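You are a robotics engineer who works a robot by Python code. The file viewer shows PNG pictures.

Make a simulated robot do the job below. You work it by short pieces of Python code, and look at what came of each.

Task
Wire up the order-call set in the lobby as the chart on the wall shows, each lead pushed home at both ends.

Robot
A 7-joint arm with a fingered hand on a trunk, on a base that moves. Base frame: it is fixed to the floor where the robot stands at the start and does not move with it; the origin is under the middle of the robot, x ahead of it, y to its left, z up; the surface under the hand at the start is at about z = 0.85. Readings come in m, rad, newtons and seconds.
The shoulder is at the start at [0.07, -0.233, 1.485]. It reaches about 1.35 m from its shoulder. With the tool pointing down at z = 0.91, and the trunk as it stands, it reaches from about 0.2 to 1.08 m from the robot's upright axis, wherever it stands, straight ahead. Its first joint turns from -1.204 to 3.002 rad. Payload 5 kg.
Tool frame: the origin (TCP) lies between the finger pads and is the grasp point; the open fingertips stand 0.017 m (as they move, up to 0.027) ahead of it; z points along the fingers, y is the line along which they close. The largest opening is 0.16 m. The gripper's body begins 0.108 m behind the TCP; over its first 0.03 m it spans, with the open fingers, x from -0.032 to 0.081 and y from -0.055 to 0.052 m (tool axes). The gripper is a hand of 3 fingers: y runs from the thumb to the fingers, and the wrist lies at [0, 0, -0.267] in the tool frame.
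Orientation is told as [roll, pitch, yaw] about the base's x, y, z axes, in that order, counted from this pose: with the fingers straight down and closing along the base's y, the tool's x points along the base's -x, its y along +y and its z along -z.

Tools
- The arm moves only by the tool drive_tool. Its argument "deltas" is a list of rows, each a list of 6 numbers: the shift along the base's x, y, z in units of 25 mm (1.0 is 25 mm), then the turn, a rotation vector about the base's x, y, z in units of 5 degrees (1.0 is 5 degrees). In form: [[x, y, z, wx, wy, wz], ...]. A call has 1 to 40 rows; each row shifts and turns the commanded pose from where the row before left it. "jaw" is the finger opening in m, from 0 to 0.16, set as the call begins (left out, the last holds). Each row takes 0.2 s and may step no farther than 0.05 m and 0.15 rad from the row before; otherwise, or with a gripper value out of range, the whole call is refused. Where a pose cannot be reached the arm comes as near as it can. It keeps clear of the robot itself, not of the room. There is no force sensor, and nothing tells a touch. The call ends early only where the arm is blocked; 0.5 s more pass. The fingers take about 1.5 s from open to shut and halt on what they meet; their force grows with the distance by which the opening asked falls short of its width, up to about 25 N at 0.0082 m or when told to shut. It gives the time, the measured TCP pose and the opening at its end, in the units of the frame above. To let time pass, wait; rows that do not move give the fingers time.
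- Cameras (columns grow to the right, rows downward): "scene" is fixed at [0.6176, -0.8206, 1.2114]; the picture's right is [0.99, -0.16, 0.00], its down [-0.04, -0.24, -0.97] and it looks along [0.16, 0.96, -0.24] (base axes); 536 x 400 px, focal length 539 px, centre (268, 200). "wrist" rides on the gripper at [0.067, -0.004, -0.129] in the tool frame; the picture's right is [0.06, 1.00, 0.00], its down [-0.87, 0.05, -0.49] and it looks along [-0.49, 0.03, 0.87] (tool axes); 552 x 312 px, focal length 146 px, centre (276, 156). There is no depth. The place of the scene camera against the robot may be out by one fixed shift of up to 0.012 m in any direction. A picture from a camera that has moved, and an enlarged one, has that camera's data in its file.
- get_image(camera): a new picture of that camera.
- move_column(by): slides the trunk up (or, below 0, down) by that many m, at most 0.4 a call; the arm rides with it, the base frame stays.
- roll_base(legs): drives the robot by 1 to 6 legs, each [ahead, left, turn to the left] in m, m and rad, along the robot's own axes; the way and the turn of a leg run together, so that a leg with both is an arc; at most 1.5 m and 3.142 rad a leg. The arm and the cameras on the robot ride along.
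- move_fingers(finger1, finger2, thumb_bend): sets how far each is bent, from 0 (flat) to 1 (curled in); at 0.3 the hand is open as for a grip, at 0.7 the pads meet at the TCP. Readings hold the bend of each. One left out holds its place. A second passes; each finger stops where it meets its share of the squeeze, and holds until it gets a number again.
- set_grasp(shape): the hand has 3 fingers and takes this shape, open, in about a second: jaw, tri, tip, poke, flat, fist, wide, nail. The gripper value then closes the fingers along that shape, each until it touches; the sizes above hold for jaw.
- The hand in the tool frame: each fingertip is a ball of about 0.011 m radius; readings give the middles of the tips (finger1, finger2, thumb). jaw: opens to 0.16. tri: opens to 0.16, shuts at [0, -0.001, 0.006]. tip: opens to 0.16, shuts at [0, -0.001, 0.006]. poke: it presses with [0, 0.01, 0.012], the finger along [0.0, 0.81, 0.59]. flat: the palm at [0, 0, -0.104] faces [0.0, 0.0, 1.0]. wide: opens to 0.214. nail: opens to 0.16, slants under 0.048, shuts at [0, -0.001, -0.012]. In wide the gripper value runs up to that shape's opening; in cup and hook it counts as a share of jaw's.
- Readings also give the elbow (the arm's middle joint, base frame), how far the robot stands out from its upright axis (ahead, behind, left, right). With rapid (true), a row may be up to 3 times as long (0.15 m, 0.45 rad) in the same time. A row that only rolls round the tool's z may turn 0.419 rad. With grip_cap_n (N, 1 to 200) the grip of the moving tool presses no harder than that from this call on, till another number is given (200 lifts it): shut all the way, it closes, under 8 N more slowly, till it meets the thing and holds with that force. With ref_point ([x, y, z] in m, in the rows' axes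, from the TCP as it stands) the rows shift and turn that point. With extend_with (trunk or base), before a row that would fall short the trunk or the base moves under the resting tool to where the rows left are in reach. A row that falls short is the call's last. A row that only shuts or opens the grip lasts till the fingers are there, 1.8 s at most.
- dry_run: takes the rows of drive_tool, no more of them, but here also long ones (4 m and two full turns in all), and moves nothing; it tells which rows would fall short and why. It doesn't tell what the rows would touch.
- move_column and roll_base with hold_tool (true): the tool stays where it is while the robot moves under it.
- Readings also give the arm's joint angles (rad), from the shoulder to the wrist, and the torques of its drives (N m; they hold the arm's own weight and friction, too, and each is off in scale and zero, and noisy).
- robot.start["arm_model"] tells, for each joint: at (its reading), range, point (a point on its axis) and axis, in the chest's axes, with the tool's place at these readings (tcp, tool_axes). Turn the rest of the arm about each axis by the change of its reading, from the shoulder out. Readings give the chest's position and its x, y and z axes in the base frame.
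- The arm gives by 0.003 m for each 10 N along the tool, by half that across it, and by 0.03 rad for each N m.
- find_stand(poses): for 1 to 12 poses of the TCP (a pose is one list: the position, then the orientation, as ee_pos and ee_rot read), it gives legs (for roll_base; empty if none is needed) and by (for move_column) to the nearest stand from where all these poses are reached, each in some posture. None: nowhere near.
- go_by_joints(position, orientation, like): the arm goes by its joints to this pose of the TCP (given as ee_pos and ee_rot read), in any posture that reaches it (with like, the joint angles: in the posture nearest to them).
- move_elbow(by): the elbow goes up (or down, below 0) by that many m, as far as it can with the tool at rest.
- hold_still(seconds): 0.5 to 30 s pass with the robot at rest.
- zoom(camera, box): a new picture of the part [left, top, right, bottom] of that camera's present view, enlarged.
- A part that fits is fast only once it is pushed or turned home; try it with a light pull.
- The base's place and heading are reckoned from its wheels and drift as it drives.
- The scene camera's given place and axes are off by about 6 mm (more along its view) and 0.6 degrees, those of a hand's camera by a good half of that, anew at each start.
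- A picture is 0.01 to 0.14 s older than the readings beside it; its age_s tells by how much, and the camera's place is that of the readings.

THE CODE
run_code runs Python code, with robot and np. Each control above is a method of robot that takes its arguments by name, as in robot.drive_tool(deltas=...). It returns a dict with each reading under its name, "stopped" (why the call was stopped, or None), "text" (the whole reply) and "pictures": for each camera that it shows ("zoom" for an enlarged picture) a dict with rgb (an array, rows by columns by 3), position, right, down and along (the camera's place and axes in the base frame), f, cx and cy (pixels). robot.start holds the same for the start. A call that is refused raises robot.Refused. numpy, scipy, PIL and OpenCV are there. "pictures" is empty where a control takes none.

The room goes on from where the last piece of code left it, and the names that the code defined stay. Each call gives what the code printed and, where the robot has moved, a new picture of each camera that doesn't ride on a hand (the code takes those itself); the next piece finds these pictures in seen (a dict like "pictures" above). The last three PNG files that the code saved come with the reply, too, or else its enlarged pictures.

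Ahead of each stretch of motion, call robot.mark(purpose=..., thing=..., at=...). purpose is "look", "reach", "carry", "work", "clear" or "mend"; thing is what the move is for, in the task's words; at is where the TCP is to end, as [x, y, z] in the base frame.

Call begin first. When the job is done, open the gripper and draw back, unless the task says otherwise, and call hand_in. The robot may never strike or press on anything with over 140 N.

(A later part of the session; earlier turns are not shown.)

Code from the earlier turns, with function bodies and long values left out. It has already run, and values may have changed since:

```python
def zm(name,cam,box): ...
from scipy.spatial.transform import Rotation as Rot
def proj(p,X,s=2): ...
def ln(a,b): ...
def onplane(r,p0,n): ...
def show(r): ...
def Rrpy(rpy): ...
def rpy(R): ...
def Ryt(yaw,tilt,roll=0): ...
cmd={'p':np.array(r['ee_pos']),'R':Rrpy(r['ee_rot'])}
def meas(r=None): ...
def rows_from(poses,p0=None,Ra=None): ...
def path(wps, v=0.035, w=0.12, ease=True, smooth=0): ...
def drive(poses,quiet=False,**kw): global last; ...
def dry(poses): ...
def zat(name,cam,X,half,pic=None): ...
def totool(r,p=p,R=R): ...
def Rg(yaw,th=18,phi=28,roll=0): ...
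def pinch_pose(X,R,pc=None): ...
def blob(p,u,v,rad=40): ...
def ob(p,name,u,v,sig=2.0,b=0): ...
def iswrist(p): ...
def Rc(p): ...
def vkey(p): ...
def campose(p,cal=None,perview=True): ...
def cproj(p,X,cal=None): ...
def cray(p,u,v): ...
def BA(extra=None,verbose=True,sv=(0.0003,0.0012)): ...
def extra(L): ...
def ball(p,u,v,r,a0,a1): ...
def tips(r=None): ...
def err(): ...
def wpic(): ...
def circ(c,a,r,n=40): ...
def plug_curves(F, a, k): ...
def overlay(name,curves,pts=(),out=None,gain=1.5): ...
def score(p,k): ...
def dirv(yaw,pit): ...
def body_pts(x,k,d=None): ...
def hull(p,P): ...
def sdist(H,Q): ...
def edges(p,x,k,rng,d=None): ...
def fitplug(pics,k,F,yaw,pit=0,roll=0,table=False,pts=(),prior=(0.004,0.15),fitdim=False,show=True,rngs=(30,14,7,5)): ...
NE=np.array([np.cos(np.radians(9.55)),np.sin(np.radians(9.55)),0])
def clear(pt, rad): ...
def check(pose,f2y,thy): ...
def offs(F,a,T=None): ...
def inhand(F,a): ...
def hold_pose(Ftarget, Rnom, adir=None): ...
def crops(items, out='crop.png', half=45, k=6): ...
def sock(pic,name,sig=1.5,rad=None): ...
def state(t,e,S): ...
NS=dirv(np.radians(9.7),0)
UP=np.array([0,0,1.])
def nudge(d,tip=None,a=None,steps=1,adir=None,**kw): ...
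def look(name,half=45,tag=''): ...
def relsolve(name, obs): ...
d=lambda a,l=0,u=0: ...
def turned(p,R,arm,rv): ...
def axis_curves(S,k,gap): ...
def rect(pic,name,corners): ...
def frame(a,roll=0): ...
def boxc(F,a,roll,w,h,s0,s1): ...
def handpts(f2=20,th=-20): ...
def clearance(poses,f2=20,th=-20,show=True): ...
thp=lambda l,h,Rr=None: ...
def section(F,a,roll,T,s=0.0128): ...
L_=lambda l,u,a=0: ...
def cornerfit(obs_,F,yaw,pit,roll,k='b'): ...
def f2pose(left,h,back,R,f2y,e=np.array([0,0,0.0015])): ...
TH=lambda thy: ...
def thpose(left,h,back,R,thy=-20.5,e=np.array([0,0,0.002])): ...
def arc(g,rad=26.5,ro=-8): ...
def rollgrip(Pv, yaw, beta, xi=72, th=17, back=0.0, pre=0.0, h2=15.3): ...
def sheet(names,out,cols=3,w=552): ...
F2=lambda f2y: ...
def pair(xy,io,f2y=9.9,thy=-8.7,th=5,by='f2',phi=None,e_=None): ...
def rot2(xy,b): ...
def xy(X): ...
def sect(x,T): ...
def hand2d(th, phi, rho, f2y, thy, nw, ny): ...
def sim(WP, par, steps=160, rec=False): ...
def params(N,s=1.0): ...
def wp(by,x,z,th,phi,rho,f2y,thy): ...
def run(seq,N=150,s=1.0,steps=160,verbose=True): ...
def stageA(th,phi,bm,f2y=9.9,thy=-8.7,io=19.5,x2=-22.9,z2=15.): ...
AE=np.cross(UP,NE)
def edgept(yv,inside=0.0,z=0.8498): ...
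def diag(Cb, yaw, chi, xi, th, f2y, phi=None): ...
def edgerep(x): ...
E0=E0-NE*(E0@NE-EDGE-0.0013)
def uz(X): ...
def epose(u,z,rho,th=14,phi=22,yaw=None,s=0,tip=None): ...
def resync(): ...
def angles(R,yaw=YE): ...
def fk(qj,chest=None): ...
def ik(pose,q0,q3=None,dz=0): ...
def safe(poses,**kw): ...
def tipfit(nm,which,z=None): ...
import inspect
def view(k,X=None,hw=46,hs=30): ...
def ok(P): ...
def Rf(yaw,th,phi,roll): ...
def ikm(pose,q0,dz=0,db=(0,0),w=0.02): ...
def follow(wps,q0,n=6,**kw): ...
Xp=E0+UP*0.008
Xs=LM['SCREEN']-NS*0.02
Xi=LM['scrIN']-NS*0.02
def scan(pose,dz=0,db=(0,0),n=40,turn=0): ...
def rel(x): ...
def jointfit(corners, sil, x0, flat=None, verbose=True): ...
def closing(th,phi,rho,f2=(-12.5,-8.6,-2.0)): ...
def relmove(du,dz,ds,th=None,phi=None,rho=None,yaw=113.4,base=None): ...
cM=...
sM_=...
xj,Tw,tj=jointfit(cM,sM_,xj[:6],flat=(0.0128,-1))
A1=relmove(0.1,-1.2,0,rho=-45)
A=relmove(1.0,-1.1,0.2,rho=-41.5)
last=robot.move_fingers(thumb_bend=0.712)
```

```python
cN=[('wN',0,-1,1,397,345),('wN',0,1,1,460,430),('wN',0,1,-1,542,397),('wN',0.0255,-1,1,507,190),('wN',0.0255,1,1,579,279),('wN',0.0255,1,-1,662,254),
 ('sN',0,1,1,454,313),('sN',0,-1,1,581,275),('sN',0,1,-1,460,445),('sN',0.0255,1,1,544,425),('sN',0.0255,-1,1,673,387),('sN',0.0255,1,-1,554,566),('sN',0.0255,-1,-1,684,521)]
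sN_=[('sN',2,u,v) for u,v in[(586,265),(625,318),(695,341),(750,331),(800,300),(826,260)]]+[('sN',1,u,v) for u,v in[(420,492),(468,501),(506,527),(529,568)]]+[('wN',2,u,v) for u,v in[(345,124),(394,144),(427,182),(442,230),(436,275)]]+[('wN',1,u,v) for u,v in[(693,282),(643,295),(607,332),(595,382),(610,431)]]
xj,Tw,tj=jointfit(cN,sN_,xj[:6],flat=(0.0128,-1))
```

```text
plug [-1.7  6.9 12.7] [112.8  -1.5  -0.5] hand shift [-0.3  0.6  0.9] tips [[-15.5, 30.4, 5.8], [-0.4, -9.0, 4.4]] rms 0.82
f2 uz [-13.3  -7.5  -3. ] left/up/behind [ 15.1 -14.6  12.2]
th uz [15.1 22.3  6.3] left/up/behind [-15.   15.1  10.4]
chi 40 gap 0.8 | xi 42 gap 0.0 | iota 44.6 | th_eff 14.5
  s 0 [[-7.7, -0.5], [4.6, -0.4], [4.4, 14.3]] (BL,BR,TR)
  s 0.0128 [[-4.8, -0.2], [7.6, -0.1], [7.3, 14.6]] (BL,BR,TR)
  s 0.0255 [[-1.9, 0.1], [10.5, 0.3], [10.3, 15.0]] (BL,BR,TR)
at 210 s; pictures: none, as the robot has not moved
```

```python
A=relmove(0.8,0.2,0.0,rho=-44.2)
robot.mark(purpose='reach',thing='blue lead, first plug',at=[float(v) for v in A[0]])
safe(path([A],v=0.0005,w=0.02))
last=robot.move_fingers(thumb_bend=0.726); print(err()*1000,last['fingertips'],last['joint torques'])
view('O',E0+UP*0.008-AE*0.002,56,36)
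```

```text
err mm [-3.8 -1.9 -0.2] deg [ 0.46 -0.38 -0.32]
[-3.1129 -3.1226 -1.3962] [[0.0151, 0.09, 0.0056], [-0.0145, 0.0272, 0.0079], [0.0001, -0.0112, 0.0054]] [32.14, 11.3, 13.7, 9.28, 3.97, 0.43, 0.45]
f2 [-13.1  -8.4  -5.7] th [16.2 25.2  5.8] [ 22.5558  35.2199 -41.3241] [ 1.09  1.09 -2.11  2.23  0.2  -0.6  -2.26]
at 214 s; pictures: scene, wO.png, sO.png
```

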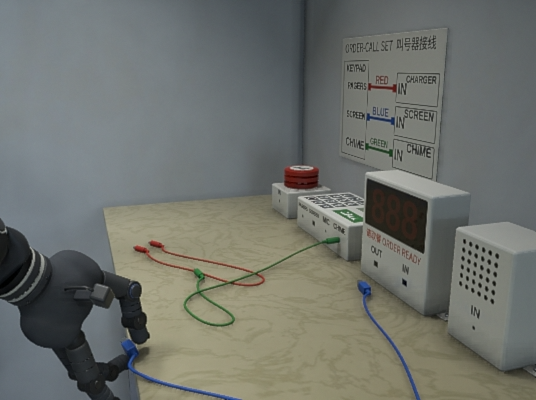

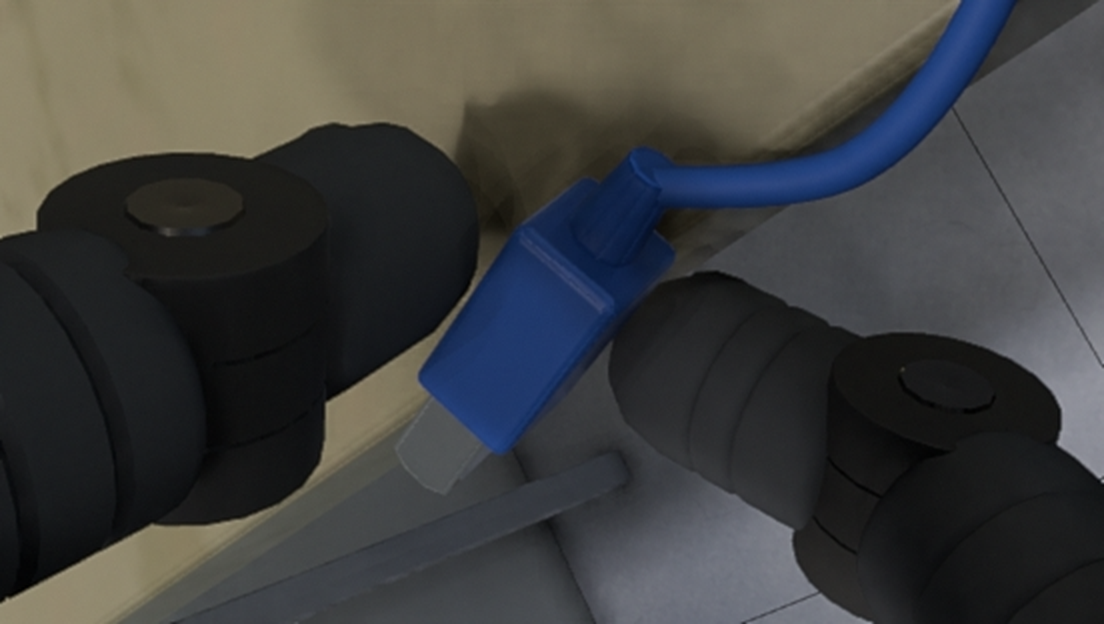

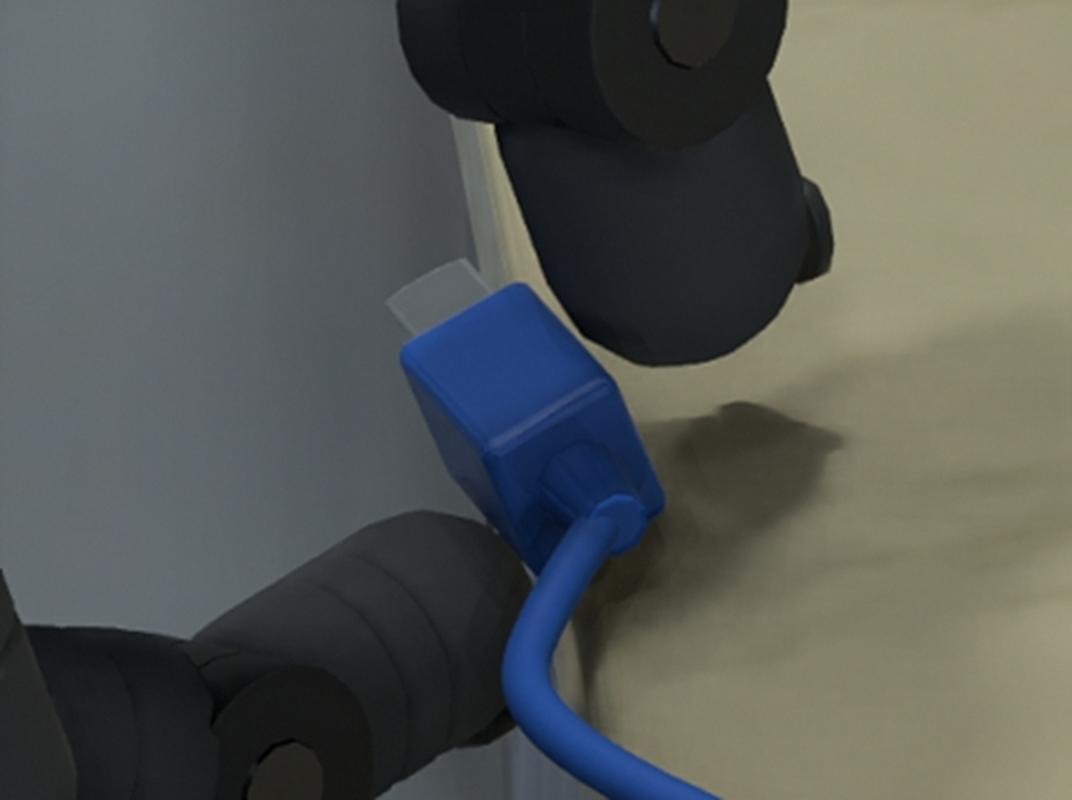

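```python
cO=[('wO',0,-1,1,419,377),('wO',0,1,1,501,451),('wO',0.0255,-1,1,523,231),('wO',0.0255,1,1,611,308),('wO',0.0255,1,-1,675,256),('wO',0.0255,-1,-1,588,180),
 ('sO',0,1,1,402,355),('sO',0,-1,1,521,283),('sO',0,1,-1,449,474),('sO',0.0255,1,1,489,449),('sO',0.0255,-1,1,611,380),('sO',0.0255,1,-1,538,575),('sO',0.0255,-1,-1,665,503)]
sO_=[('sO',2,u,v) for u,v in[(550,290),(588,342),(660,366),(715,356),(764,326),(790,288)]]+[('sO',1,u,v) for u,v in[(423,511),(470,519),(505,543)]]+[('wO',2,u,v) for u,v in[(385,123),(433,144),(465,182),(479,230),(473,275)]]+[('wO',1,u,v) for u,v in[(705,272),(658,284),(609,370),(624,420)]]
xj,Tw,tj=jointfit(cO,sO_,xj[:6],flat=(0.0128,0.0))
print(last['text'][:900])
ps=robot.get_image(camera='scene')['pictures']['scene']; zm('big','scene',[60,310,180,400])
```

```text
plug [-4.9  5.8 12.3] [112.9  -5.1 -15.7] hand shift [-1.3  0.7  2.8] tips [[-14.6, 30.4, 9.2], [0.4, -6.9, 6.0]] rms 1.05
f2 uz [-13.4  -8.5  -4.4] left/up/behind [ 15.8 -11.6  13. ]
th uz [11.7 22.2  2.9] left/up/behind [-17.6  10.9  14.4]
chi 24 gap -0.1 | xi 17 gap 0.2 | iota 33.9 | th_eff 17.1
  s 0 [[-8.8, -3.0], [3.1, 0.4], [-1.1, 14.5]] (BL,BR,TR)
  s 0.0128 [[-5.8, -1.9], [6.0, 1.6], [1.8, 15.7]] (BL,BR,TR)
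  s 0.0255 [[-2.9, -0.7], [8.9, 2.7], [4.8, 16.8]] (BL,BR,TR)
clock: 213.2
ee_pos: [0.5482, -0.1649, 0.8685]
ee_rot: [-0.794, 0.146, 2.441]
finger_gap: 0.0877
shape: fingers
bend: [0.3, 0.61, 0.7]
fingertips: [[0.0151, 0.09, 0.0056], [-0.0145, 0.0272, 0.0079], [0.0001, -0.0112, 0.0054]]
joint angles: [1.094, 1.091, -2.114, 2.232, 0.197, -0.599, -2.258]
joint torques: [32.14, 11.3, 13.7, 9.28, 3.97, 0.43, 0.45]
elbow: [0.3161, -0.7169, 1.3363]
trunk travel left (down, up): [-0.875, 0.065]
robot x, y, heading: [-0.0001, -0.0002, -0.001]
stands out: [0.574, 0.28, 0.28, 0.816]
chest position: [0.0032, -0.0079, 1.484]
chest axes: [[1.0, -0.0002, -0.0022], [0.0002, 1.0, 0.0052], [0.0022, -0.0052, 1.0]]
at 214 s; pictures: big.png
```

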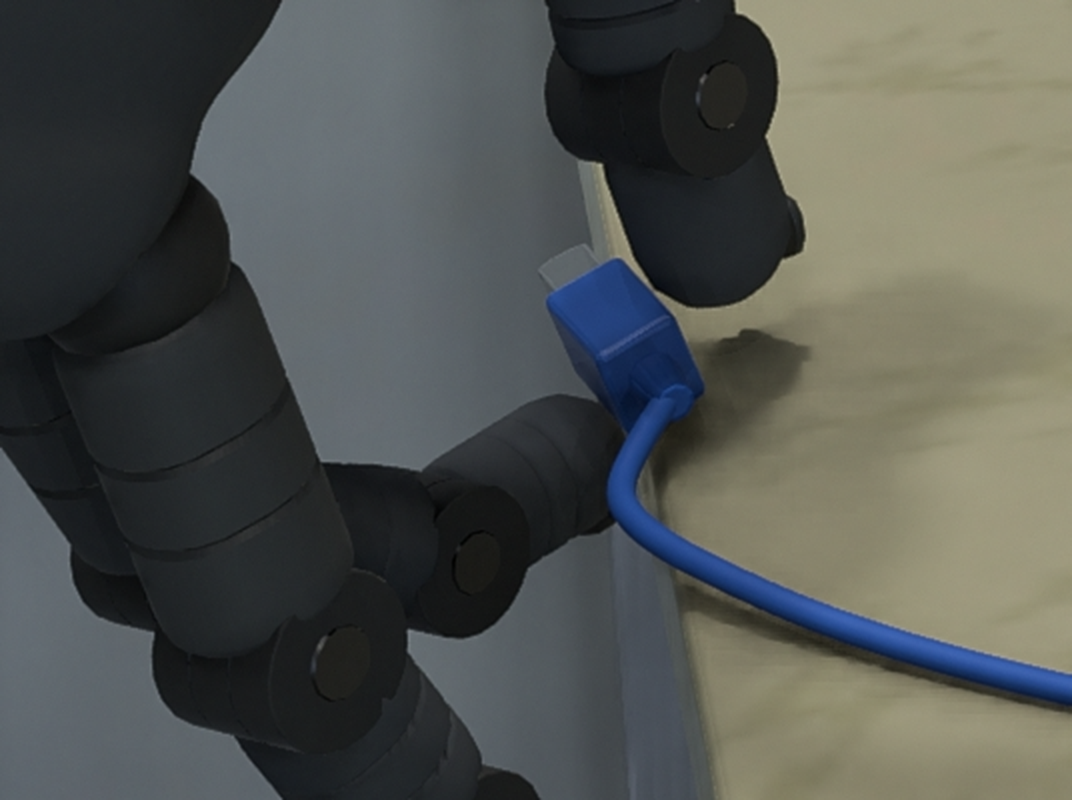

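```python
A1=relmove(-2.9,-2.2,-0.6); A=relmove(-3.0,-4.9,-1.2)
robot.mark(purpose='mend',thing='blue lead, first plug',at=[float(v) for v in A[0]])
safe(path([A1,A],v=0.0009,w=0.02)); last=robot.hold_still(seconds=0.5)
print(err()*1000,last['fingertips'],last['joint torques'])
view('P',E0+UP*0.006-AE*0.002,56,36)
```

```text
err mm [-0.6 -1.4  0. ] deg [ 0.44 -0.59 -0.13]
[-0.5536 -1.5415  0.0038] [[0.0151, 0.09, 0.0056], [-0.0149, 0.0297, 0.0057], [-0.0002, -0.0077, 0.0029]] [27.64, 14.79, 10.75, 10.93, 2.06, 0.46, 0.33]
f2 [-13.1 -12.   -5.8] th [15.9 21.8  5.7] [ 22.4868  35.2647 -41.7454] [ 1.08  1.09 -2.11  2.22  0.22 -0.59 -2.28]
at 217 s; pictures: scene, wP.png, sP.png
```

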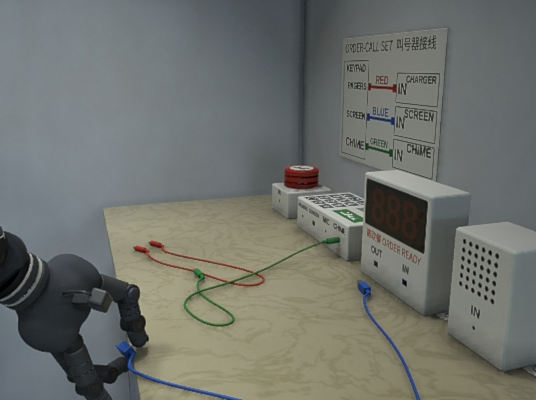

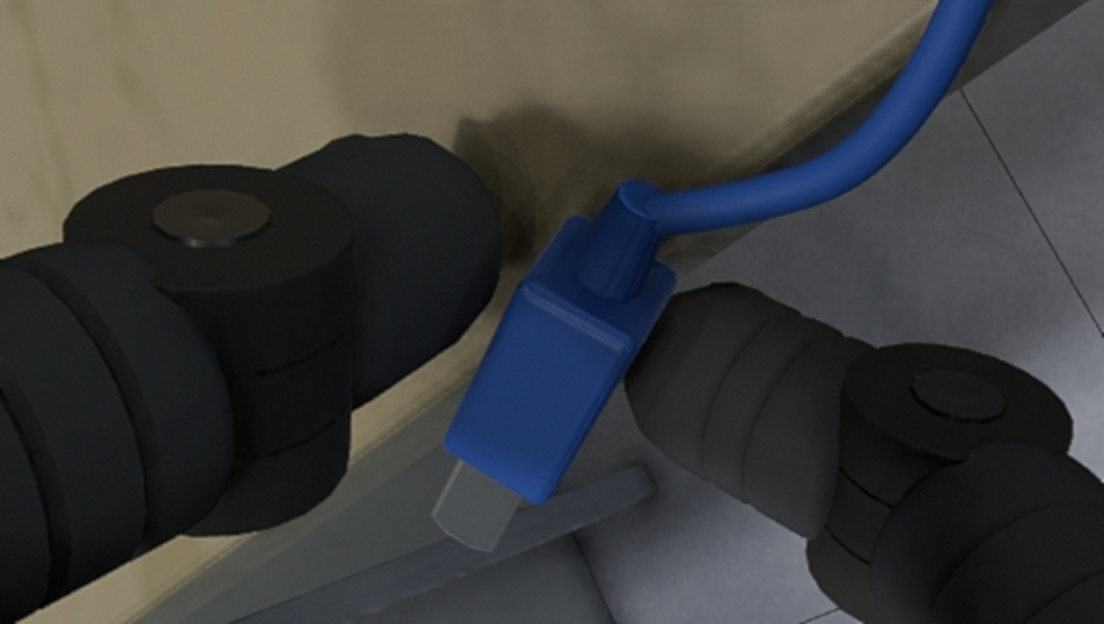

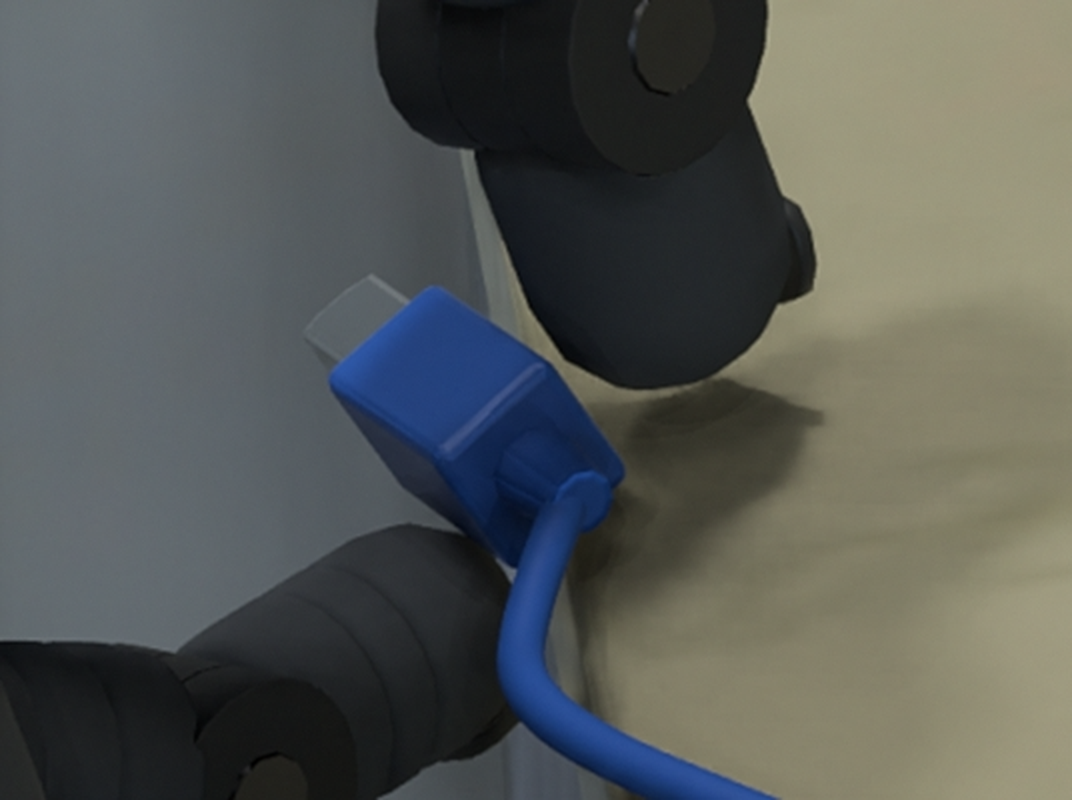

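```python
cP=[('wP',0,-1,1,445,445),('wP',0,1,1,540,502),('wP',0.0255,-1,1,524,288),('wP',0.0255,1,1,627,345),('wP',0.0255,1,-1,677,274),('wP',0.0255,-1,-1,576,217),
 ('sP',0,1,1,331,379),('sP',0,-1,1,436,286),('sP',0,1,-1,407,488),('sP',0.0255,1,1,443,455),('sP',0.0255,-1,1,546,364),('sP',0.0255,1,-1,514,568),('sP',0.0255,-1,-1,625,472)]
sP_=[('sP',2,u,v) for u,v in[(530,312),(568,362),(640,389),(695,380),(745,350),(772,312)]]+[('sP',1,u,v) for u,v in[(408,523),(455,531),(492,556)]]+[('wP',2,u,v) for u,v in[(407,134),(455,155),(487,193),(501,240),(495,285)]]+[('wP',1,u,v) for u,v in[(723,282),(675,294),(625,385),(640,430)]]
xj,Tw,tj=jointfit(cP,sP_,xj[:6])
```

```text
plug [-10.6   3.4  13.2] [118.2  -8.1 -25.5] hand shift [-1.   1.5  1.1] tips [[-15.0, 29.9, 6.4], [-0.2, -6.5, 3.8]] rms 0.89
f2 uz [-14.7 -11.6  -4.2] left/up/behind [ 15.8 -11.3  12.9]
th uz [10.  18.2  3.1] left/up/behind [-20.1   4.1  18.1]
chi 23 gap -0.2 | xi -13 gap 2.5 | iota 23.3 | th_eff 15.1
  s 0 [[-12.6, -5.9], [-2.0, -0.5], [-8.6, 12.7]] (BL,BR,TR)
  s 0.0128 [[-8.6, -4.1], [2.0, 1.3], [-4.5, 14.5]] (BL,BR,TR)
  s 0.0255 [[-4.6, -2.3], [6.1, 3.1], [-0.5, 16.3]] (BL,BR,TR)
at 217 s; pictures: none, as the robot has not moved
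```

```python
last=robot.move_fingers(thumb_bend=0.685)
FF=np.array([-0.0148,0.0297,0.0062])
A=relmove(-0.1,3.0,0.6,th=14,phi=25,rho=-53.5,yaw=117)
P=path([A],v=0.0006,w=0.018); print(len(P))
robot.mark(purpose='reach',thing='blue lead, first plug',at=[float(v) for v in A[0]])
safe(P); last=robot.hold_still(seconds=0.5)
print(err()*1000,last['fingertips'],last['joint torques'])
view('Q',E0+UP*0.008-AE*0.002,56,36)
```

```text
15
err mm [-1.4 -1.8 -1.2] deg [ 0.47 -0.73  0.08]
[-1.1657 -1.5985 -1.4977] [[0.0151, 0.09, 0.0056], [-0.0149, 0.0297, 0.0057], [0.0004, -0.0159, 0.0049]] [23.88, 16.97, 8.2, 11.64, 2.63, 0.78, 0.27]
f2 [-14.4 -10.8  -5.5] th [ 8.7 28.1  6.5] [ 27.975   36.3832 -50.2279] [ 1.01  1.11 -2.14  2.19  0.44 -0.41 -2.5 ]
at 222 s; pictures: scene, wQ.png, sQ.png
```

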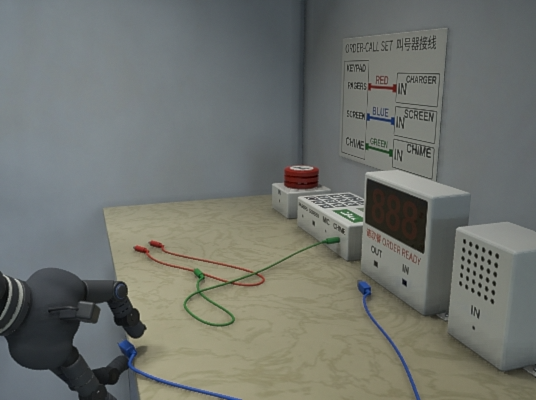

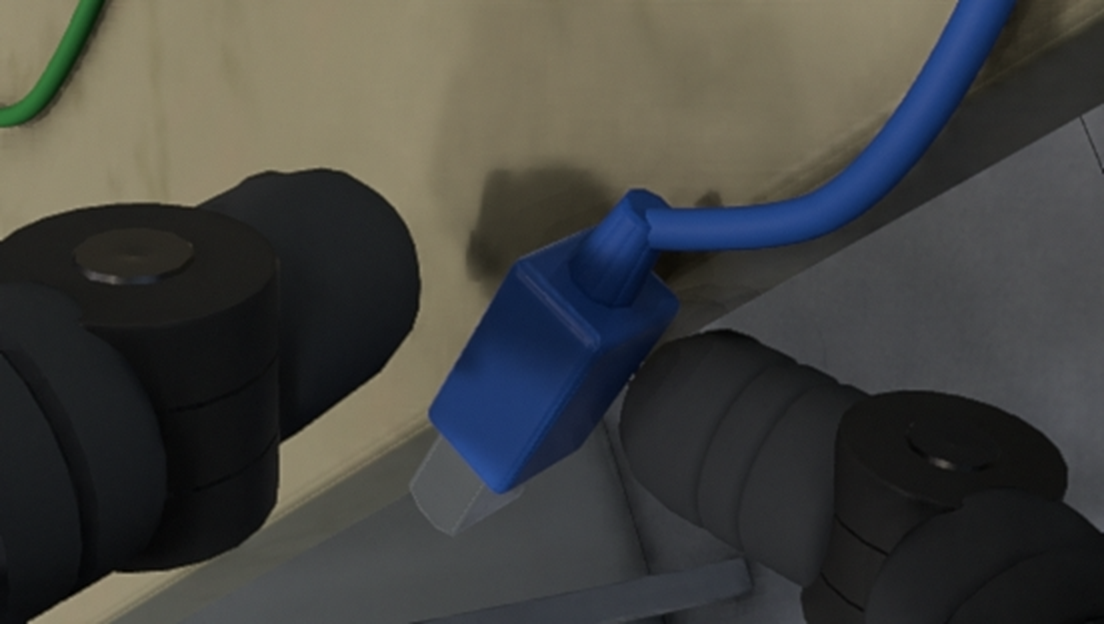

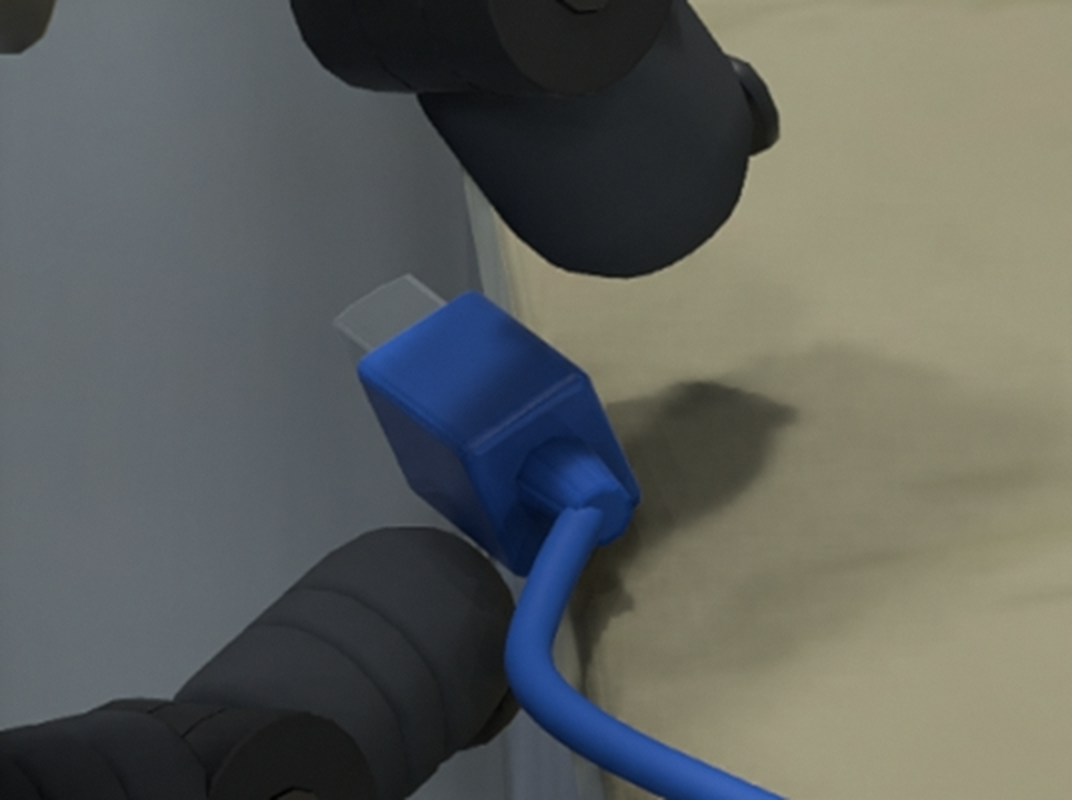

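```python
cQ=[('wQ',0,-1,1,429,417),('wQ',0,1,1,499,493),('wQ',0,1,-1,575,450),('wQ',0.0255,-1,1,517,265),('wQ',0.0255,1,1,596,344),('wQ',0.0255,1,-1,679,305),
 ('sQ',0,1,1,359,367),('sQ',0,-1,1,474,292),('sQ',0,1,-1,411,488),('sQ',0.0255,1,1,470,450),('sQ',0.0255,-1,1,586,375),('sQ',0.0255,1,-1,522,574),('sQ',0.0255,-1,-1,640,498)]
sQ_=[('sQ',2,u,v) for u,v in[(520,236),(560,267),(625,277),(680,260),(722,225),(745,175)]]+[('sQ',1,u,v) for u,v in[(400,527),(445,531),(485,556),(510,595)]]+[('wQ',2,u,v) for u,v in[(325,168),(373,190),(405,228),(420,278),(413,323)]]+[('wQ',1,u,v) for u,v in[(720,329),(670,341),(633,378),(620,428),(636,478)]]
xj,Tw,tj=jointfit(cQ,sQ_,xj[:6])
```

```text
plug [-8.7  4.2 14.5] [118.1  -6.4 -16.2] hand shift [0.2 1.7 0.6] tips [[-15.6, 29.9, 5.5], [-0.9, -14.5, 5.0]] rms 0.83
f2 uz [-15.  -10.2  -3.6] left/up/behind [ 15.7 -12.1  13.5]
th uz [ 7.9 28.6  8.9] left/up/behind [-19.8  18.3  13.3]
chi 27 gap -0.0 | xi 39 gap 5.8 | iota 40.5 | th_eff 16.8
  s 0 [[-12.2, -4.6], [-0.8, -1.1], [-5.2, 13.0]] (BL,BR,TR)
  s 0.0128 [[-8.2, -3.2], [3.3, 0.4], [-1.1, 14.4]] (BL,BR,TR)
  s 0.0255 [[-4.1, -1.7], [7.3, 1.8], [2.9, 15.8]] (BL,BR,TR)
at 222 s; pictures: none, as the robot has not moved
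```

```python
A=relmove(-0.3,2.3,0.3,yaw=117)
robot.mark(purpose='reach',thing='blue lead, first plug',at=[float(v) for v in A[0]])
safe(path([A],v=0.0005,w=0.018))
print(err()*1000,last['fingertips'],last['joint torques'])
view('R',E0+UP*0.008-AE*0.002,56,36)
```

```text
err mm [-2.3 -0.8 -0.3] deg [ 0.22 -0.68  0.03]
[-2.3201 -0.8446 -0.2977] [[0.0151, 0.09, 0.0056], [-0.0149, 0.0297, 0.0057], [0.0004, -0.0159, 0.0049]] [27.65, 16.17, 10.78, 11.41, 2.76, 0.59, 0.47]
f2 [-15.8  -7.3  -4.3] th [ 7.4 31.5  7.7] [ 27.7853  36.5532 -50.0641] [ 1.01  1.12 -2.14  2.2   0.44 -0.42 -2.5 ]
at 223 s; pictures: scene, wR.png, sR.png
```

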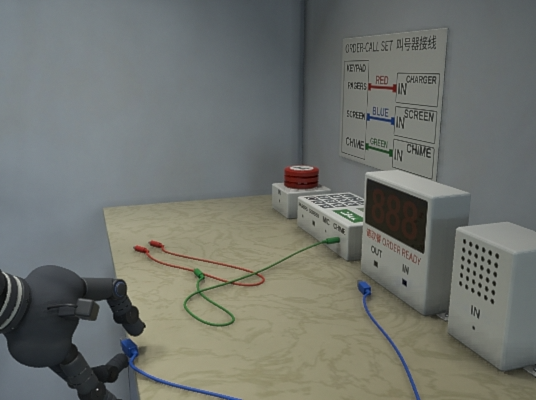

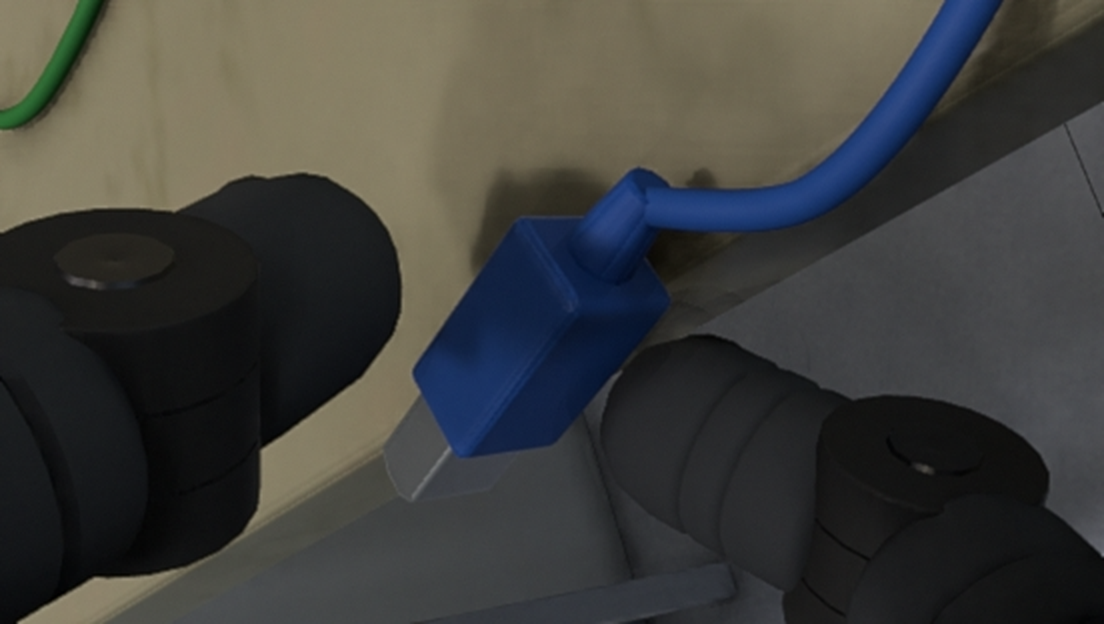

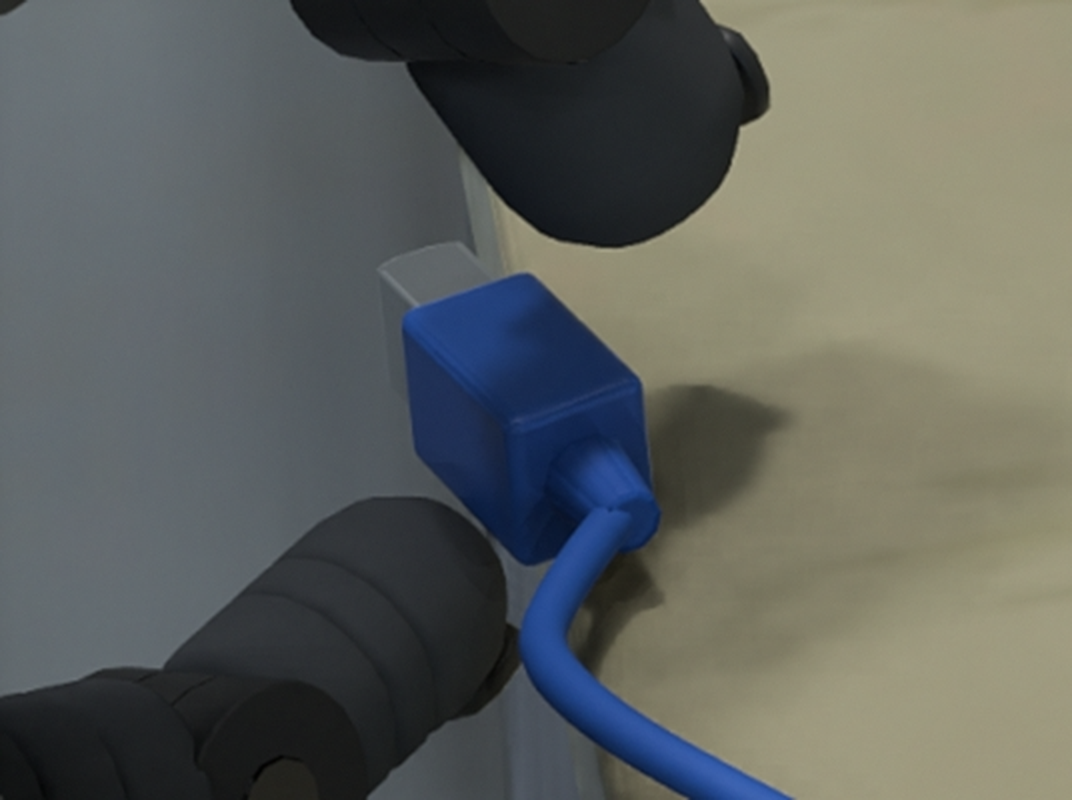

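```python
cR=[('wR',0,-1,1,414,375),('wR',0,1,1,460,456),('wR',0,1,-1,553,441),('wR',0.0255,-1,1,519,219),('wR',0.0255,1,1,572,306),('wR',0.0255,1,-1,670,300),
 ('sR',0,1,1,404,315),('sR',0,-1,1,527,274),('sR',0,1,-1,415,450),('sR',0.0255,1,1,514,423),('sR',0.0255,-1,1,639,381),('sR',0.0255,1,-1,524,563)]
sR_=[('sR',2,u,v) for u,v in[(508,205),(550,237),(613,247),(668,230),(712,196),(736,145)]]+[('sR',1,u,v) for u,v in[(392,497),(437,501),(477,526),(501,565),(507,610)]]+[('wR',2,u,v) for u,v in[(306,173),(354,195),(386,233),(401,283),(394,328)]]+[('wR',1,u,v) for u,v in[(701,335),(651,347),(614,384),(601,434),(617,484)]]
xj,Tw,tj=jointfit(cR,sR_,xj[:6])
p,R=meas(); a_=dirv(xj[3],xj[4]); n_,u_=frame(a_,xj[5])
for dy in(4,5,6,7,8,9,10,11,12):
    y_=-14.5+dy; dv=np.array([0,dy,-max(0,y_+11)*0.42])/1000; t=Tw[1]+R@dv; v=np.array([(t-xj[:3])@n_,(t-xj[:3])@u_,-(t-xj[:3])@a_])*1000; q=v[:2]-[-6.35,7.35]
    print(dy,np.round(v,1),'xi %.0f gap %.1f d %.1f'%(np.degrees(np.arctan2(q[1],-q[0])),np.linalg.norm(q)-11.6,np.linalg.norm(t-Tw[0])*1000))
```

```text
plug [-5.9  6.4 14.5] [117.1  -1.5  -0.9] hand shift [-0.   1.4  1.2] tips [[-14.8, 30.8, 6.6], [0.0, -13.4, 5.9]] rms 0.76
f2 uz [-15.6  -7.2  -3.3] left/up/behind [ 14.9 -13.7  13.7]
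th uz [ 7.2 31.6  9.1] left/up/behind [-11.3  24.8   9.8]
chi 37 gap 0.1 | xi 74 gap 6.5 | iota 55.8 | th_eff 14.8
  s 0 [[-11.8, -1.1], [0.3, -0.9], [-0.0, 13.8]] (BL,BR,TR)
  s 0.0128 [[-7.9, -0.7], [4.2, -0.5], [3.8, 14.2]] (BL,BR,TR)
  s 0.0255 [[-4.1, -0.4], [8.0, -0.2], [7.6, 14.5]] (BL,BR,TR)
4 [-9.3 21.7 11.4] xi 78 gap 3.0 d 42.9
5 [-8.5 21.1 11.9] xi 81 gap 2.3 d 42.0
6 [-7.7 20.6 12.4] xi 84 gap 1.7 d 41.1
7 [-6.9 20.  12.9] xi 87 gap 1.1 d 40.2
8 [-6.1 19.5 13.4] xi 91 gap 0.5 d 39.3
9 [-5.4 18.9 13.9] xi 95 gap -0.0 d 38.4
10 [-4.6 18.3 14.4] xi 99 gap -0.5 d 37.5
11 [-3.8 17.8 14.9] xi 104 gap -0.9 d 36.6
12 [-3.  17.2 15.4] xi 109 gap -1.2 d 35.8
at 223 s; pictures: none, as the robot has not moved
```

```python
def sim2(seq,N=200,seed=0,steps=500,x0=(-1.55,7.35,0.),err=0.6,mu=(0.28,0.55),verbose=True,mirror=False):
    # seq rows: f2 centre (u,z) of the hand's frame origin, rho, thumb closing q, finger closing r. u inward, z up, angles ccw
    g=np.random.default_rng(seed); muf=g.uniform(*mu,N); muc=g.uniform(0.2,0.5,N); kh=g.uniform(3,7,N); W=0.06; kt=g.uniform(8,16,N)*W
    seq=np.array(seq,float); S=np.repeat(seq[:,:,None],N,2); S[1:,0]+=g.normal(0,err,(len(seq)-1,N)); S[1:,1]+=g.normal(0,err,(len(seq)-1,N)); S[:,3]+=g.normal(0,0.5,N); S[:,2]+=g.normal(0,1,N)
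    P=np.zeros((3,N))+np.array(x0)[:,None]; P[0]+=g.normal(0,0.3,N); H=np.zeros((2,N)); Fd=np.zeros((2,2,N)); rad=[10.5,11.6]; tan=np.zeros((7,N)); hw,hh=6.35,7.35
    def balls(s):
        r=np.radians(s[2]); Y=np.array([-np.cos(r),np.sin(r)]); Zz=np.array([-np.sin(r),-np.cos(r)]); q,rr=s[3],s[4]
        d=np.sqrt(14.8**2+(44.2-q-rr)**2); zt=-0.7-0.42*np.maximum(0,q-3)
        f=s[:2]-Y*rr*0.93; t=f-Y*d+Zz*zt
        return [f,t],[-r+np.radians(0.65*rr),-r-np.radians(0.6*np.minimum(q,3)+1.3*np.maximum(0,q-3))]
    out=[]; prev=None; cs=[(-hw,-hh),(hw,-hh),(hw,hh),(-hw,hh)]; dP=np.zeros((3,N))
    for k in range(1,len(seq)):
        for it in range(steps*2):
            f=min(1,(it+1)/steps/1.7); B,sp=balls(S[k-1]*(1-f)+S[k]*f); B=[B[i]+H+Fd[i] for i in(0,1)]
            if prev is None: prev=(B,sp)
            c,s_=np.cos(P[2]),np.sin(P[2]); F=np.zeros((3,N)); F[1]-=W; F[2]-=kt*P[2]; FB=np.zeros((2,2,N)); Ns=[]
            def contact(idx,pt,n,pen,kk,m,vo):
                r=pt-P[:2]; v=np.array([dP[0]-dP[2]*r[1],dP[1]+dP[2]*r[0]])-vo; t=np.array([-n[1],n[0]]); Nn=kk*np.maximum(pen,0)
                tan[idx]=np.clip(tan[idx]-15*(v*t).sum(0),-m*Nn,m*Nn); f_=n*Nn+t*tan[idx]; F[:2]+=f_; F[2]+=r[0]*f_[1]-r[1]*f_[0]; Ns.append(Nn); return f_
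            def closest(X):
                d=X-P[:2]; lx,lz=c*d[0]+s_*d[1],-s_*d[0]+c*d[1]; return lx,lz
            L=[]
            for i in(0,1):
                lx,lz=closest(B[i]); qx,qz=np.clip(lx,-hw,hw),np.clip(lz,-hh,hh); pt=P[:2]+np.array([c*qx-s_*qz,s_*qx+c*qz]); dv=pt-B[i]; ds=np.hypot(*dv)+1e-9; n=dv/ds
                dw=sp[i]-prev[1][i]; vo=B[i]-prev[0][i]+np.array([-dw*dv[1],dw*dv[0]]); FB[i]=-contact(i,pt,n,rad[i]-ds,11,muf,vo); L.append((lx,lz))
            for j,(ax,az) in enumerate(cs):
                pt=P[:2]+np.array([c*ax-s_*az,s_*ax+c*az]); contact(2+j,pt,np.array([0*c,1+0*c]),np.where((pt[0]>0)&(-pt[1]<pt[0]),-pt[1],0),25,muc,0)
            lx,lz=closest(np.zeros((2,N))); px,pz=hw-abs(lx),hh-abs(lz); usez=pz<px; nl=np.where(usez,[0*c,-np.sign(lz)],[-np.sign(lx),0*c])
            contact(6,np.zeros((2,N)),np.array([c*nl[0]-s_*nl[1],s_*nl[0]+c*nl[1]]),np.where((px>0)&(pz>0),np.minimum(px,pz),0),25,muc,0)
            prev=(B,sp); dP=F*np.array([0.009,0.009,0.00014])[:,None]; P+=dP
            H+=0.008*(FB.sum(0)-kh*H); Fd+=0.008*(FB-13*Fd)
        b=-np.degrees(P[2]); lf,lt=L; io=np.degrees(np.arctan2(lt[1]-lf[1],lt[0]-lf[0])); chi=np.degrees(np.arctan2(-(lf[1]+hh),-(lf[0]+hw)))
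        pc=lambda v:np.round(np.percentile(v,[5,25,50,75,95])).astype(int).tolist(); held=(Ns[0]>0.8)&(Ns[1]>0.8)
        if verbose: print(k,'tip',pc(b),'iota',pc(io),'chi',pc(chi),'Nf %.1f Nt %.1f Nc %.1f'%(np.median(Ns[0]),np.median(Ns[1]),np.median(sum(Ns[2:]))),'held %.2f'%held.mean(),'good %.2f'%(held&(io>50)).mean(),'f2',np.round(np.median(B[0],1),1),'th',np.round(np.median(B[1],1),1))
    return held&(io>50),muf
s0=[-16.45,-6.4,-54.3,0,0]
print('lift straight'); ok_,m_=sim2([s0,[*s0[:3],12,0],[-17,-2,-54.3,12,0],[-18,8,-54.3,12,0],[-18,8,-54.3,12,4]])
def about(s,dr,pv=(4.8,0),dz=0,du=0,q=None,r=None):
    a=np.radians(-dr); v=np.array(s[:2])-pv; w=np.array([np.cos(a)*v[0]-np.sin(a)*v[1],np.sin(a)*v[0]+np.cos(a)*v[1]])+pv
    return [w[0]+du,w[1]+dz,s[2]+dr,s[3] if q is None else q,s[4] if r is None else r]
s1=[*s0[:3],12,0]; s2=about(s1,12,dz=2); s3=about(s2,12,dz=0); s4=about(s3,12,dz=-2)
print('roll on the counter'); sim2([s0,s1,s2,s3,s4,[s4[0],s4[1]+12,s4[2],12,0],[s4[0],s4[1]+12,s4[2],12,4]]);
```

```text
lift straight
1 tip [-9, -5, -3, -1, 1] iota [53, 56, 59, 60, 63] chi [16, 25, 30, 34, 37] Nf 1.7 Nt 4.5 Nc 2.5 held 0.76 good 0.73 f2 [-16.6  -6. ] th [ 0.6 25.9]
2 tip [-12, -6, -3, 1, 11] iota [50, 56, 59, 62, 73] chi [-8, 3, 8, 18, 46] Nf 0.0 Nt 0.0 Nc 0.0 held 0.04 good 0.04 f2 [-16.9  -2.1] th [ 0.2 29.3]
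3 tip [-10, -6, -3, 0, 20] iota [52, 56, 59, 62, 80] chi [-45, -42, -39, -33, 22] Nf 0.0 Nt 0.0 Nc 0.0 held 0.01 good 0.01 f2 [-18.   8.] th [-0.9 39.4]
4 tip [-2, 2, 3, 5, 16] iota [61, 64, 66, 68, 77] chi [-47, -44, -42, -39, -4] Nf 0.0 Nt 0.0 Nc 0.0 held 0.00 good 0.00 f2 [-15.8  10.9] th [-0.9 39.4]
roll on the counter
1 tip [-9, -5, -3, -1, 1] iota [54, 57, 59, 61, 63] chi [19, 26, 30, 34, 37] Nf 2.0 Nt 4.4 Nc 2.6 held 0.78 good 0.77 f2 [-16.6  -6. ] th [ 0.6 25.9]
2 tip [-4, -1, 0, 6, 16] iota [46, 48, 50, 55, 66] chi [-9, -4, 0, 13, 42] Nf 0.0 Nt 0.0 Nc 0.0 held 0.16 good 0.16 f2 [-17.3   0. ] th [ 5.9 27.3]
3 tip [-4, -2, -1, 8, 28] iota [34, 36, 37, 45, 65] chi [-30, -27, -24, -8, 41] Nf 0.0 Nt 0.0 Nc 0.1 held 0.12 good 0.12 f2 [-16.8   4.6] th [11.5 26.5]
4 tip [-3, -1, 0, 7, 40] iota [23, 24, 26, 31, 66] chi [-37, -35, -33, -24, 42] Nf 0.0 Nt 0.0 Nc 0.1 held 0.25 good 0.15 f2 [-15.4   7.2] th [16.9 22.7]
5 tip [-2, 0, 1, 5, 38] iota [23, 25, 27, 31, 63] chi [-62, -61, -60, -55, -6] Nf 0.0 Nt 0.0 Nc 0.1 held 0.00 good 0.00 f2 [-15.4  19.1] th [16.9 34.5]
6 tip [0, 3, 6, 14, 36] iota [26, 29, 32, 40, 62] chi [-67, -64, -61, -56, -25] Nf 0.1 Nt 0.0 Nc 0.1 held 0.00 good 0.00 f2 [-11.9  20.4] th [16.9 34.6]
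at 223 s; pictures: none, as the robot has not moved
```

```python
src=inspect.getsource(sim2).replace("def sim2(seq,","def sim3(seq,rad=(10.5,11.6),q0=3,").replace("rad=[10.5,11.6]; ","").replace("zt=-0.7-0.42*np.maximum(0,q-3)","zt=-0.42*np.maximum(0,q-q0)").replace("0.6*np.minimum(q,3)+1.3*np.maximum(0,q-3)","0.6*np.minimum(q,q0)+1.3*np.maximum(0,q-q0)").replace("S[1:,0]+=g.normal(0,err,(len(seq)-1,N)); S[1:,1]+=g.normal(0,err,(len(seq)-1,N));","S[2:,0]+=g.normal(0,err,(len(seq)-2,N)); S[2:,1]+=g.normal(0,err,(len(seq)-2,N));").replace("return held&(io>50),muf","return held&(io>40),io,muf")
exec(src)
def trial(ov,elev,io,rad,q0,over,gap=0.2,N=120,verbose=False):
    e_=np.radians(elev); f=np.array([-ov-(rad[0]+gap)*np.cos(e_),-(rad[0]+gap)*np.sin(e_)]); TR=np.array([12.7-ov,14.7])
    for q in np.arange(0,20,0.1):
        d=np.sqrt(14.8**2+(44.2-q)**2); r=np.radians(-io); t=f+d*np.array([np.cos(r),-np.sin(r)])-0.42*max(0,q-q0)*np.array([-np.sin(r),-np.cos(r)])
        if np.hypot(max(0,t[0]-TR[0]),t[1]-TR[1])<rad[1]: break
    Q=q+over; s=[*f,-io,max(0,q-2),0]
    g_,io_,m_=sim3([s,[*f,-io,Q,0],[f[0]-0.5,f[1]+4,-io,Q,0],[f[0]-1,f[1]+10,-io,Q,0],[f[0]-1,f[1]+10,-io,Q,4]],rad=rad,q0=q0,N=N,x0=(6.35-ov,7.35,0),steps=260,verbose=verbose)
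    return '%.2f(%s)'%(g_.mean(),np.round(np.median(io_[g_])) if g_.any() else '-')
for nm,ov,rad,q0 in[('f2 low',7.9,(10.5,11.6),3),('thumb low',4.9,(11.6,10.5),30)]:
    print(nm)
    for elev in(37,45,52): print(elev,[ (io,trial(ov,elev,io,rad,q0,4.5)) for io in(42,46,50,54,58)])
```

```text
f2 low
37 [(42, '0.00(-)'), (46, '0.07(41.0)'), (50, '0.17(47.0)'), (54, '0.03(71.0)'), (58, '0.00(-)')]
45 [(42, '0.00(-)'), (46, '0.17(41.0)'), (50, '0.70(44.0)'), (54, '0.53(50.0)'), (58, '0.38(72.0)')]
52 [(42, '0.00(-)'), (46, '0.06(41.0)'), (50, '0.83(44.0)'), (54, '0.92(49.0)'), (58, '0.67(80.0)')]
thumb low
37 [(42, '0.15(41.0)'), (46, '0.78(45.0)'), (50, '0.76(50.0)'), (54, '0.39(78.0)'), (58, '0.22(68.0)')]
45 [(42, '0.00(-)'), (46, '0.64(46.0)'), (50, '1.00(50.0)'), (54, '0.77(75.0)'), (58, '0.59(78.0)')]
52 [(42, '0.00(-)'), (46, '0.13(46.0)'), (50, '0.97(50.0)'), (54, '0.97(56.0)'), (58, '0.78(87.0)')]
at 223 s; pictures: none, as the robot has not moved
```

```python
def longrows(wps,n=4):
    out=[]; p0,R0=cmd['p'],cmd['R']
    for p1,R1 in wps:
        rv=Rot.from_matrix(R1@R0.T).as_rotvec(); m=max(1,int(np.ceil(np.linalg.norm(rv)/0.45)))
        for f in np.linspace(0,1,m+1)[1:]: out.append((p0+f*(p1-p0),Rot.from_rotvec(rv*f).as_matrix()@R0))
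        p0,R0=p1,R1
    return out
def spin(ps,deg): return (ps[0],ps[1]@Rot.from_rotvec([0,0,np.radians(deg)]).as_matrix())
Hi=(E0+UP*0.06-NE*0.01,cmd['R'])
for th in(16,30):
  pick=(Xp,Rf(108,th,22,-52)); print('th',th,'spin needed',np.round(np.degrees(Rot.from_matrix(Hi[1].T@pick[1]).as_rotvec())))
  for rho in(38,10):
    for nm,X in(('SCREEN',Xs),('scrIN',Xi)):
        W=[Hi,spin(Hi,110),(Hi[0],pick[1]),pick,(Hi[0],pick[1]),(X-NS*0.1+UP*0.03,Rf(50,th,22,0)),(X,Rf(9.7,th,22,rho))]
        P=longrows(W); r=robot.dry_run(deltas=rows_from(P)); print('  ',rho,nm,len(P),r['text'][:230].replace('\n',' '))
for th in(16,30):
    for nm,X in(('SCREEN',Xs),('scrIN',Xi)):
        o=scan((X,Rf(9.7,th,22,38)),n=16); print(nm,th); print(np.round(o[::max(1,len(o)//6)],2))
```

```text
th 16 spin needed [  -6.   -0. -127.]
   38 SCREEN 19 would fall short: row 15, 16, 17, 18, 19 (row 15: joint 5, 7 at its end (1 is at the shoulder); short by 0.037 m and 0.105 rad; another posture of the arm reaches the last pose; with extend_with the robot looks for a place from wh
   38 scrIN 19 would fall short: row 16, 17, 18, 19 (row 16: joint 5, 7 at its end (1 is at the shoulder); short by 0.081 m and 0.349 rad; another posture of the arm reaches the last pose; with extend_with the robot looks for a place from which 
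   10 SCREEN 18 would fall short: row 15, 16, 17, 18 (row 15: joint 5, 7 at its end (1 is at the shoulder); short by 0.037 m and 0.105 rad; another posture of the arm reaches the last pose; with extend_with the robot looks for a place from which 
   10 scrIN 18 would fall short: row 16, 17, 18 (row 16: joint 5, 7 at its end (1 is at the shoulder); short by 0.081 m and 0.349 rad; another posture of the arm reaches the last pose; with extend_with the robot looks for a place from which the 
th 30 spin needed [  11.    1. -127.]
   38 SCREEN 19 would fall short: row 19 (row 19: the arm would meet the robot's body; short by 0.025 m and 0.227 rad; another posture of the arm reaches the last pose; with extend_with the robot looks for a place from which the rows are in reach
   38 scrIN 19 would fall short: row 17, 18 (row 17: joint 5, 7 at its end (1 is at the shoulder); short by 0.01 m and 0.105 rad; another posture of the arm reaches the last pose; with extend_with the robot looks for a place from which the rows 
   10 SCREEN 18 every row is in reach fingertips at the last pose, as now bent (base frame): [[0.88, 0.19, 0.853], [0.864, 0.255, 0.863], [0.884, 0.292, 0.886]]
   10 scrIN 18 every row is in reach fingertips at the last pose, as now bent (base frame): [[0.942, -0.163, 0.853], [0.926, -0.097, 0.863], [0.946, -0.061, 0.886]]
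SCREEN 16
[[ 1.6  -0.07 -2.55  1.21  0.09  0.16 -1.21  0.63 -0.18  1.47  0.01]
 [ 1.59 -0.06 -2.52  1.21  0.06  0.16 -1.24  0.63 -0.18  1.46  0.05]
 [ 1.56 -0.02 -2.44  1.21 -0.02  0.16 -1.32  0.63 -0.2   1.45  0.13]
 [ 1.2   0.16 -1.65  1.17 -0.63 -0.01 -1.95  0.59 -0.29  1.28  0.56]
 [ 0.83  0.05 -0.87  1.08 -1.02 -0.45 -2.47  0.5  -0.24  1.12  0.45]
 [ 0.55 -0.38  0.07  1.09 -1.01 -1.22  3.    0.37 -0.03  1.06  0.  ]
 [ 0.55 -0.38  0.08  1.09 -1.   -1.22  2.98  0.37 -0.03  1.06  0.02]
 [ 0.54 -0.4   0.1   1.1  -0.97 -1.25  2.93  0.37 -0.02  1.06  0.  ]
 [ 0.54 -0.4   0.1   1.1  -0.97 -1.25  2.93  0.37 -0.02  1.06  0.  ]]
scrIN 16
[[ 1.61  0.38 -2.56  1.25  0.12  0.41 -1.55  0.6  -0.43  1.47  0.01]
 [ 1.46  0.51 -2.15  1.25 -0.27  0.4  -1.86  0.57 -0.48  1.41  0.41]
 [ 1.31  0.56 -1.81  1.22 -0.55  0.32 -2.08  0.54 -0.5   1.34  0.75]
 [ 1.14  0.56 -1.46  1.18 -0.8   0.21 -2.28  0.52 -0.5   1.28  0.67]
 [ 0.97  0.51 -1.09  1.13 -1.03  0.03 -2.48  0.5  -0.48  1.21  0.44]
 [ 0.89  0.45 -0.86  1.1  -1.15 -0.1  -2.58  0.48 -0.46  1.17  0.32]
 [ 0.82 -0.34  1.06  1.02 -1.4  -1.78  2.66  0.48 -0.08  1.13  0.06]
 [ 0.83 -0.34  1.07  1.01 -1.41 -1.78  2.67  0.48 -0.08  1.13  0.05]
 [ 0.83 -0.33  1.07  0.99 -1.46 -1.78  2.72  0.48 -0.09  1.13  0.  ]
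 [ 1.32 -0.39  1.82  0.99  1.46 -0.66 -0.42  0.58 -0.06  1.35  0.  ]]
SCREEN 30
[[ 1.16  0.21 -1.69  1.33 -0.4  -0.3  -1.94  0.58 -0.32  1.26  0.62]
 [ 0.75  0.14 -0.99  1.3  -0.68 -0.56 -2.49  0.47 -0.28  1.09  0.51]
 [ 0.42 -0.25 -0.24  1.3  -0.71 -0.98  3.    0.32 -0.09  1.    0.01]
 [ 0.41 -0.25 -0.24  1.3  -0.71 -0.98  2.99  0.32 -0.09  1.    0.01]
 [ 0.39 -0.29 -0.17  1.3  -0.68 -1.02  2.89  0.31 -0.07  1.    0.11]]
scrIN 30
[[ 1.4   0.6  -2.09  1.41 -0.13  0.08 -1.89  0.54 -0.53  1.38  0.47]
 [ 0.58  0.35 -0.39  1.3  -1.08 -0.46 -2.79  0.39 -0.41  1.06  0.21]
 [ 0.55 -0.15  0.46  1.22 -1.38 -1.12  3.    0.39 -0.17  1.03  0.  ]
 [ 0.55 -0.15  0.47  1.22 -1.38 -1.13  2.99  0.39 -0.17  1.03  0.01]
 [ 0.56 -0.18  0.52  1.22 -1.38 -1.17  2.96  0.39 -0.15  1.03  0.04]
 [ 1.61 -0.26  2.57  1.3   1.06 -0.42 -0.8   0.62 -0.11  1.48  0.  ]]
at 223 s; pictures: scene
```

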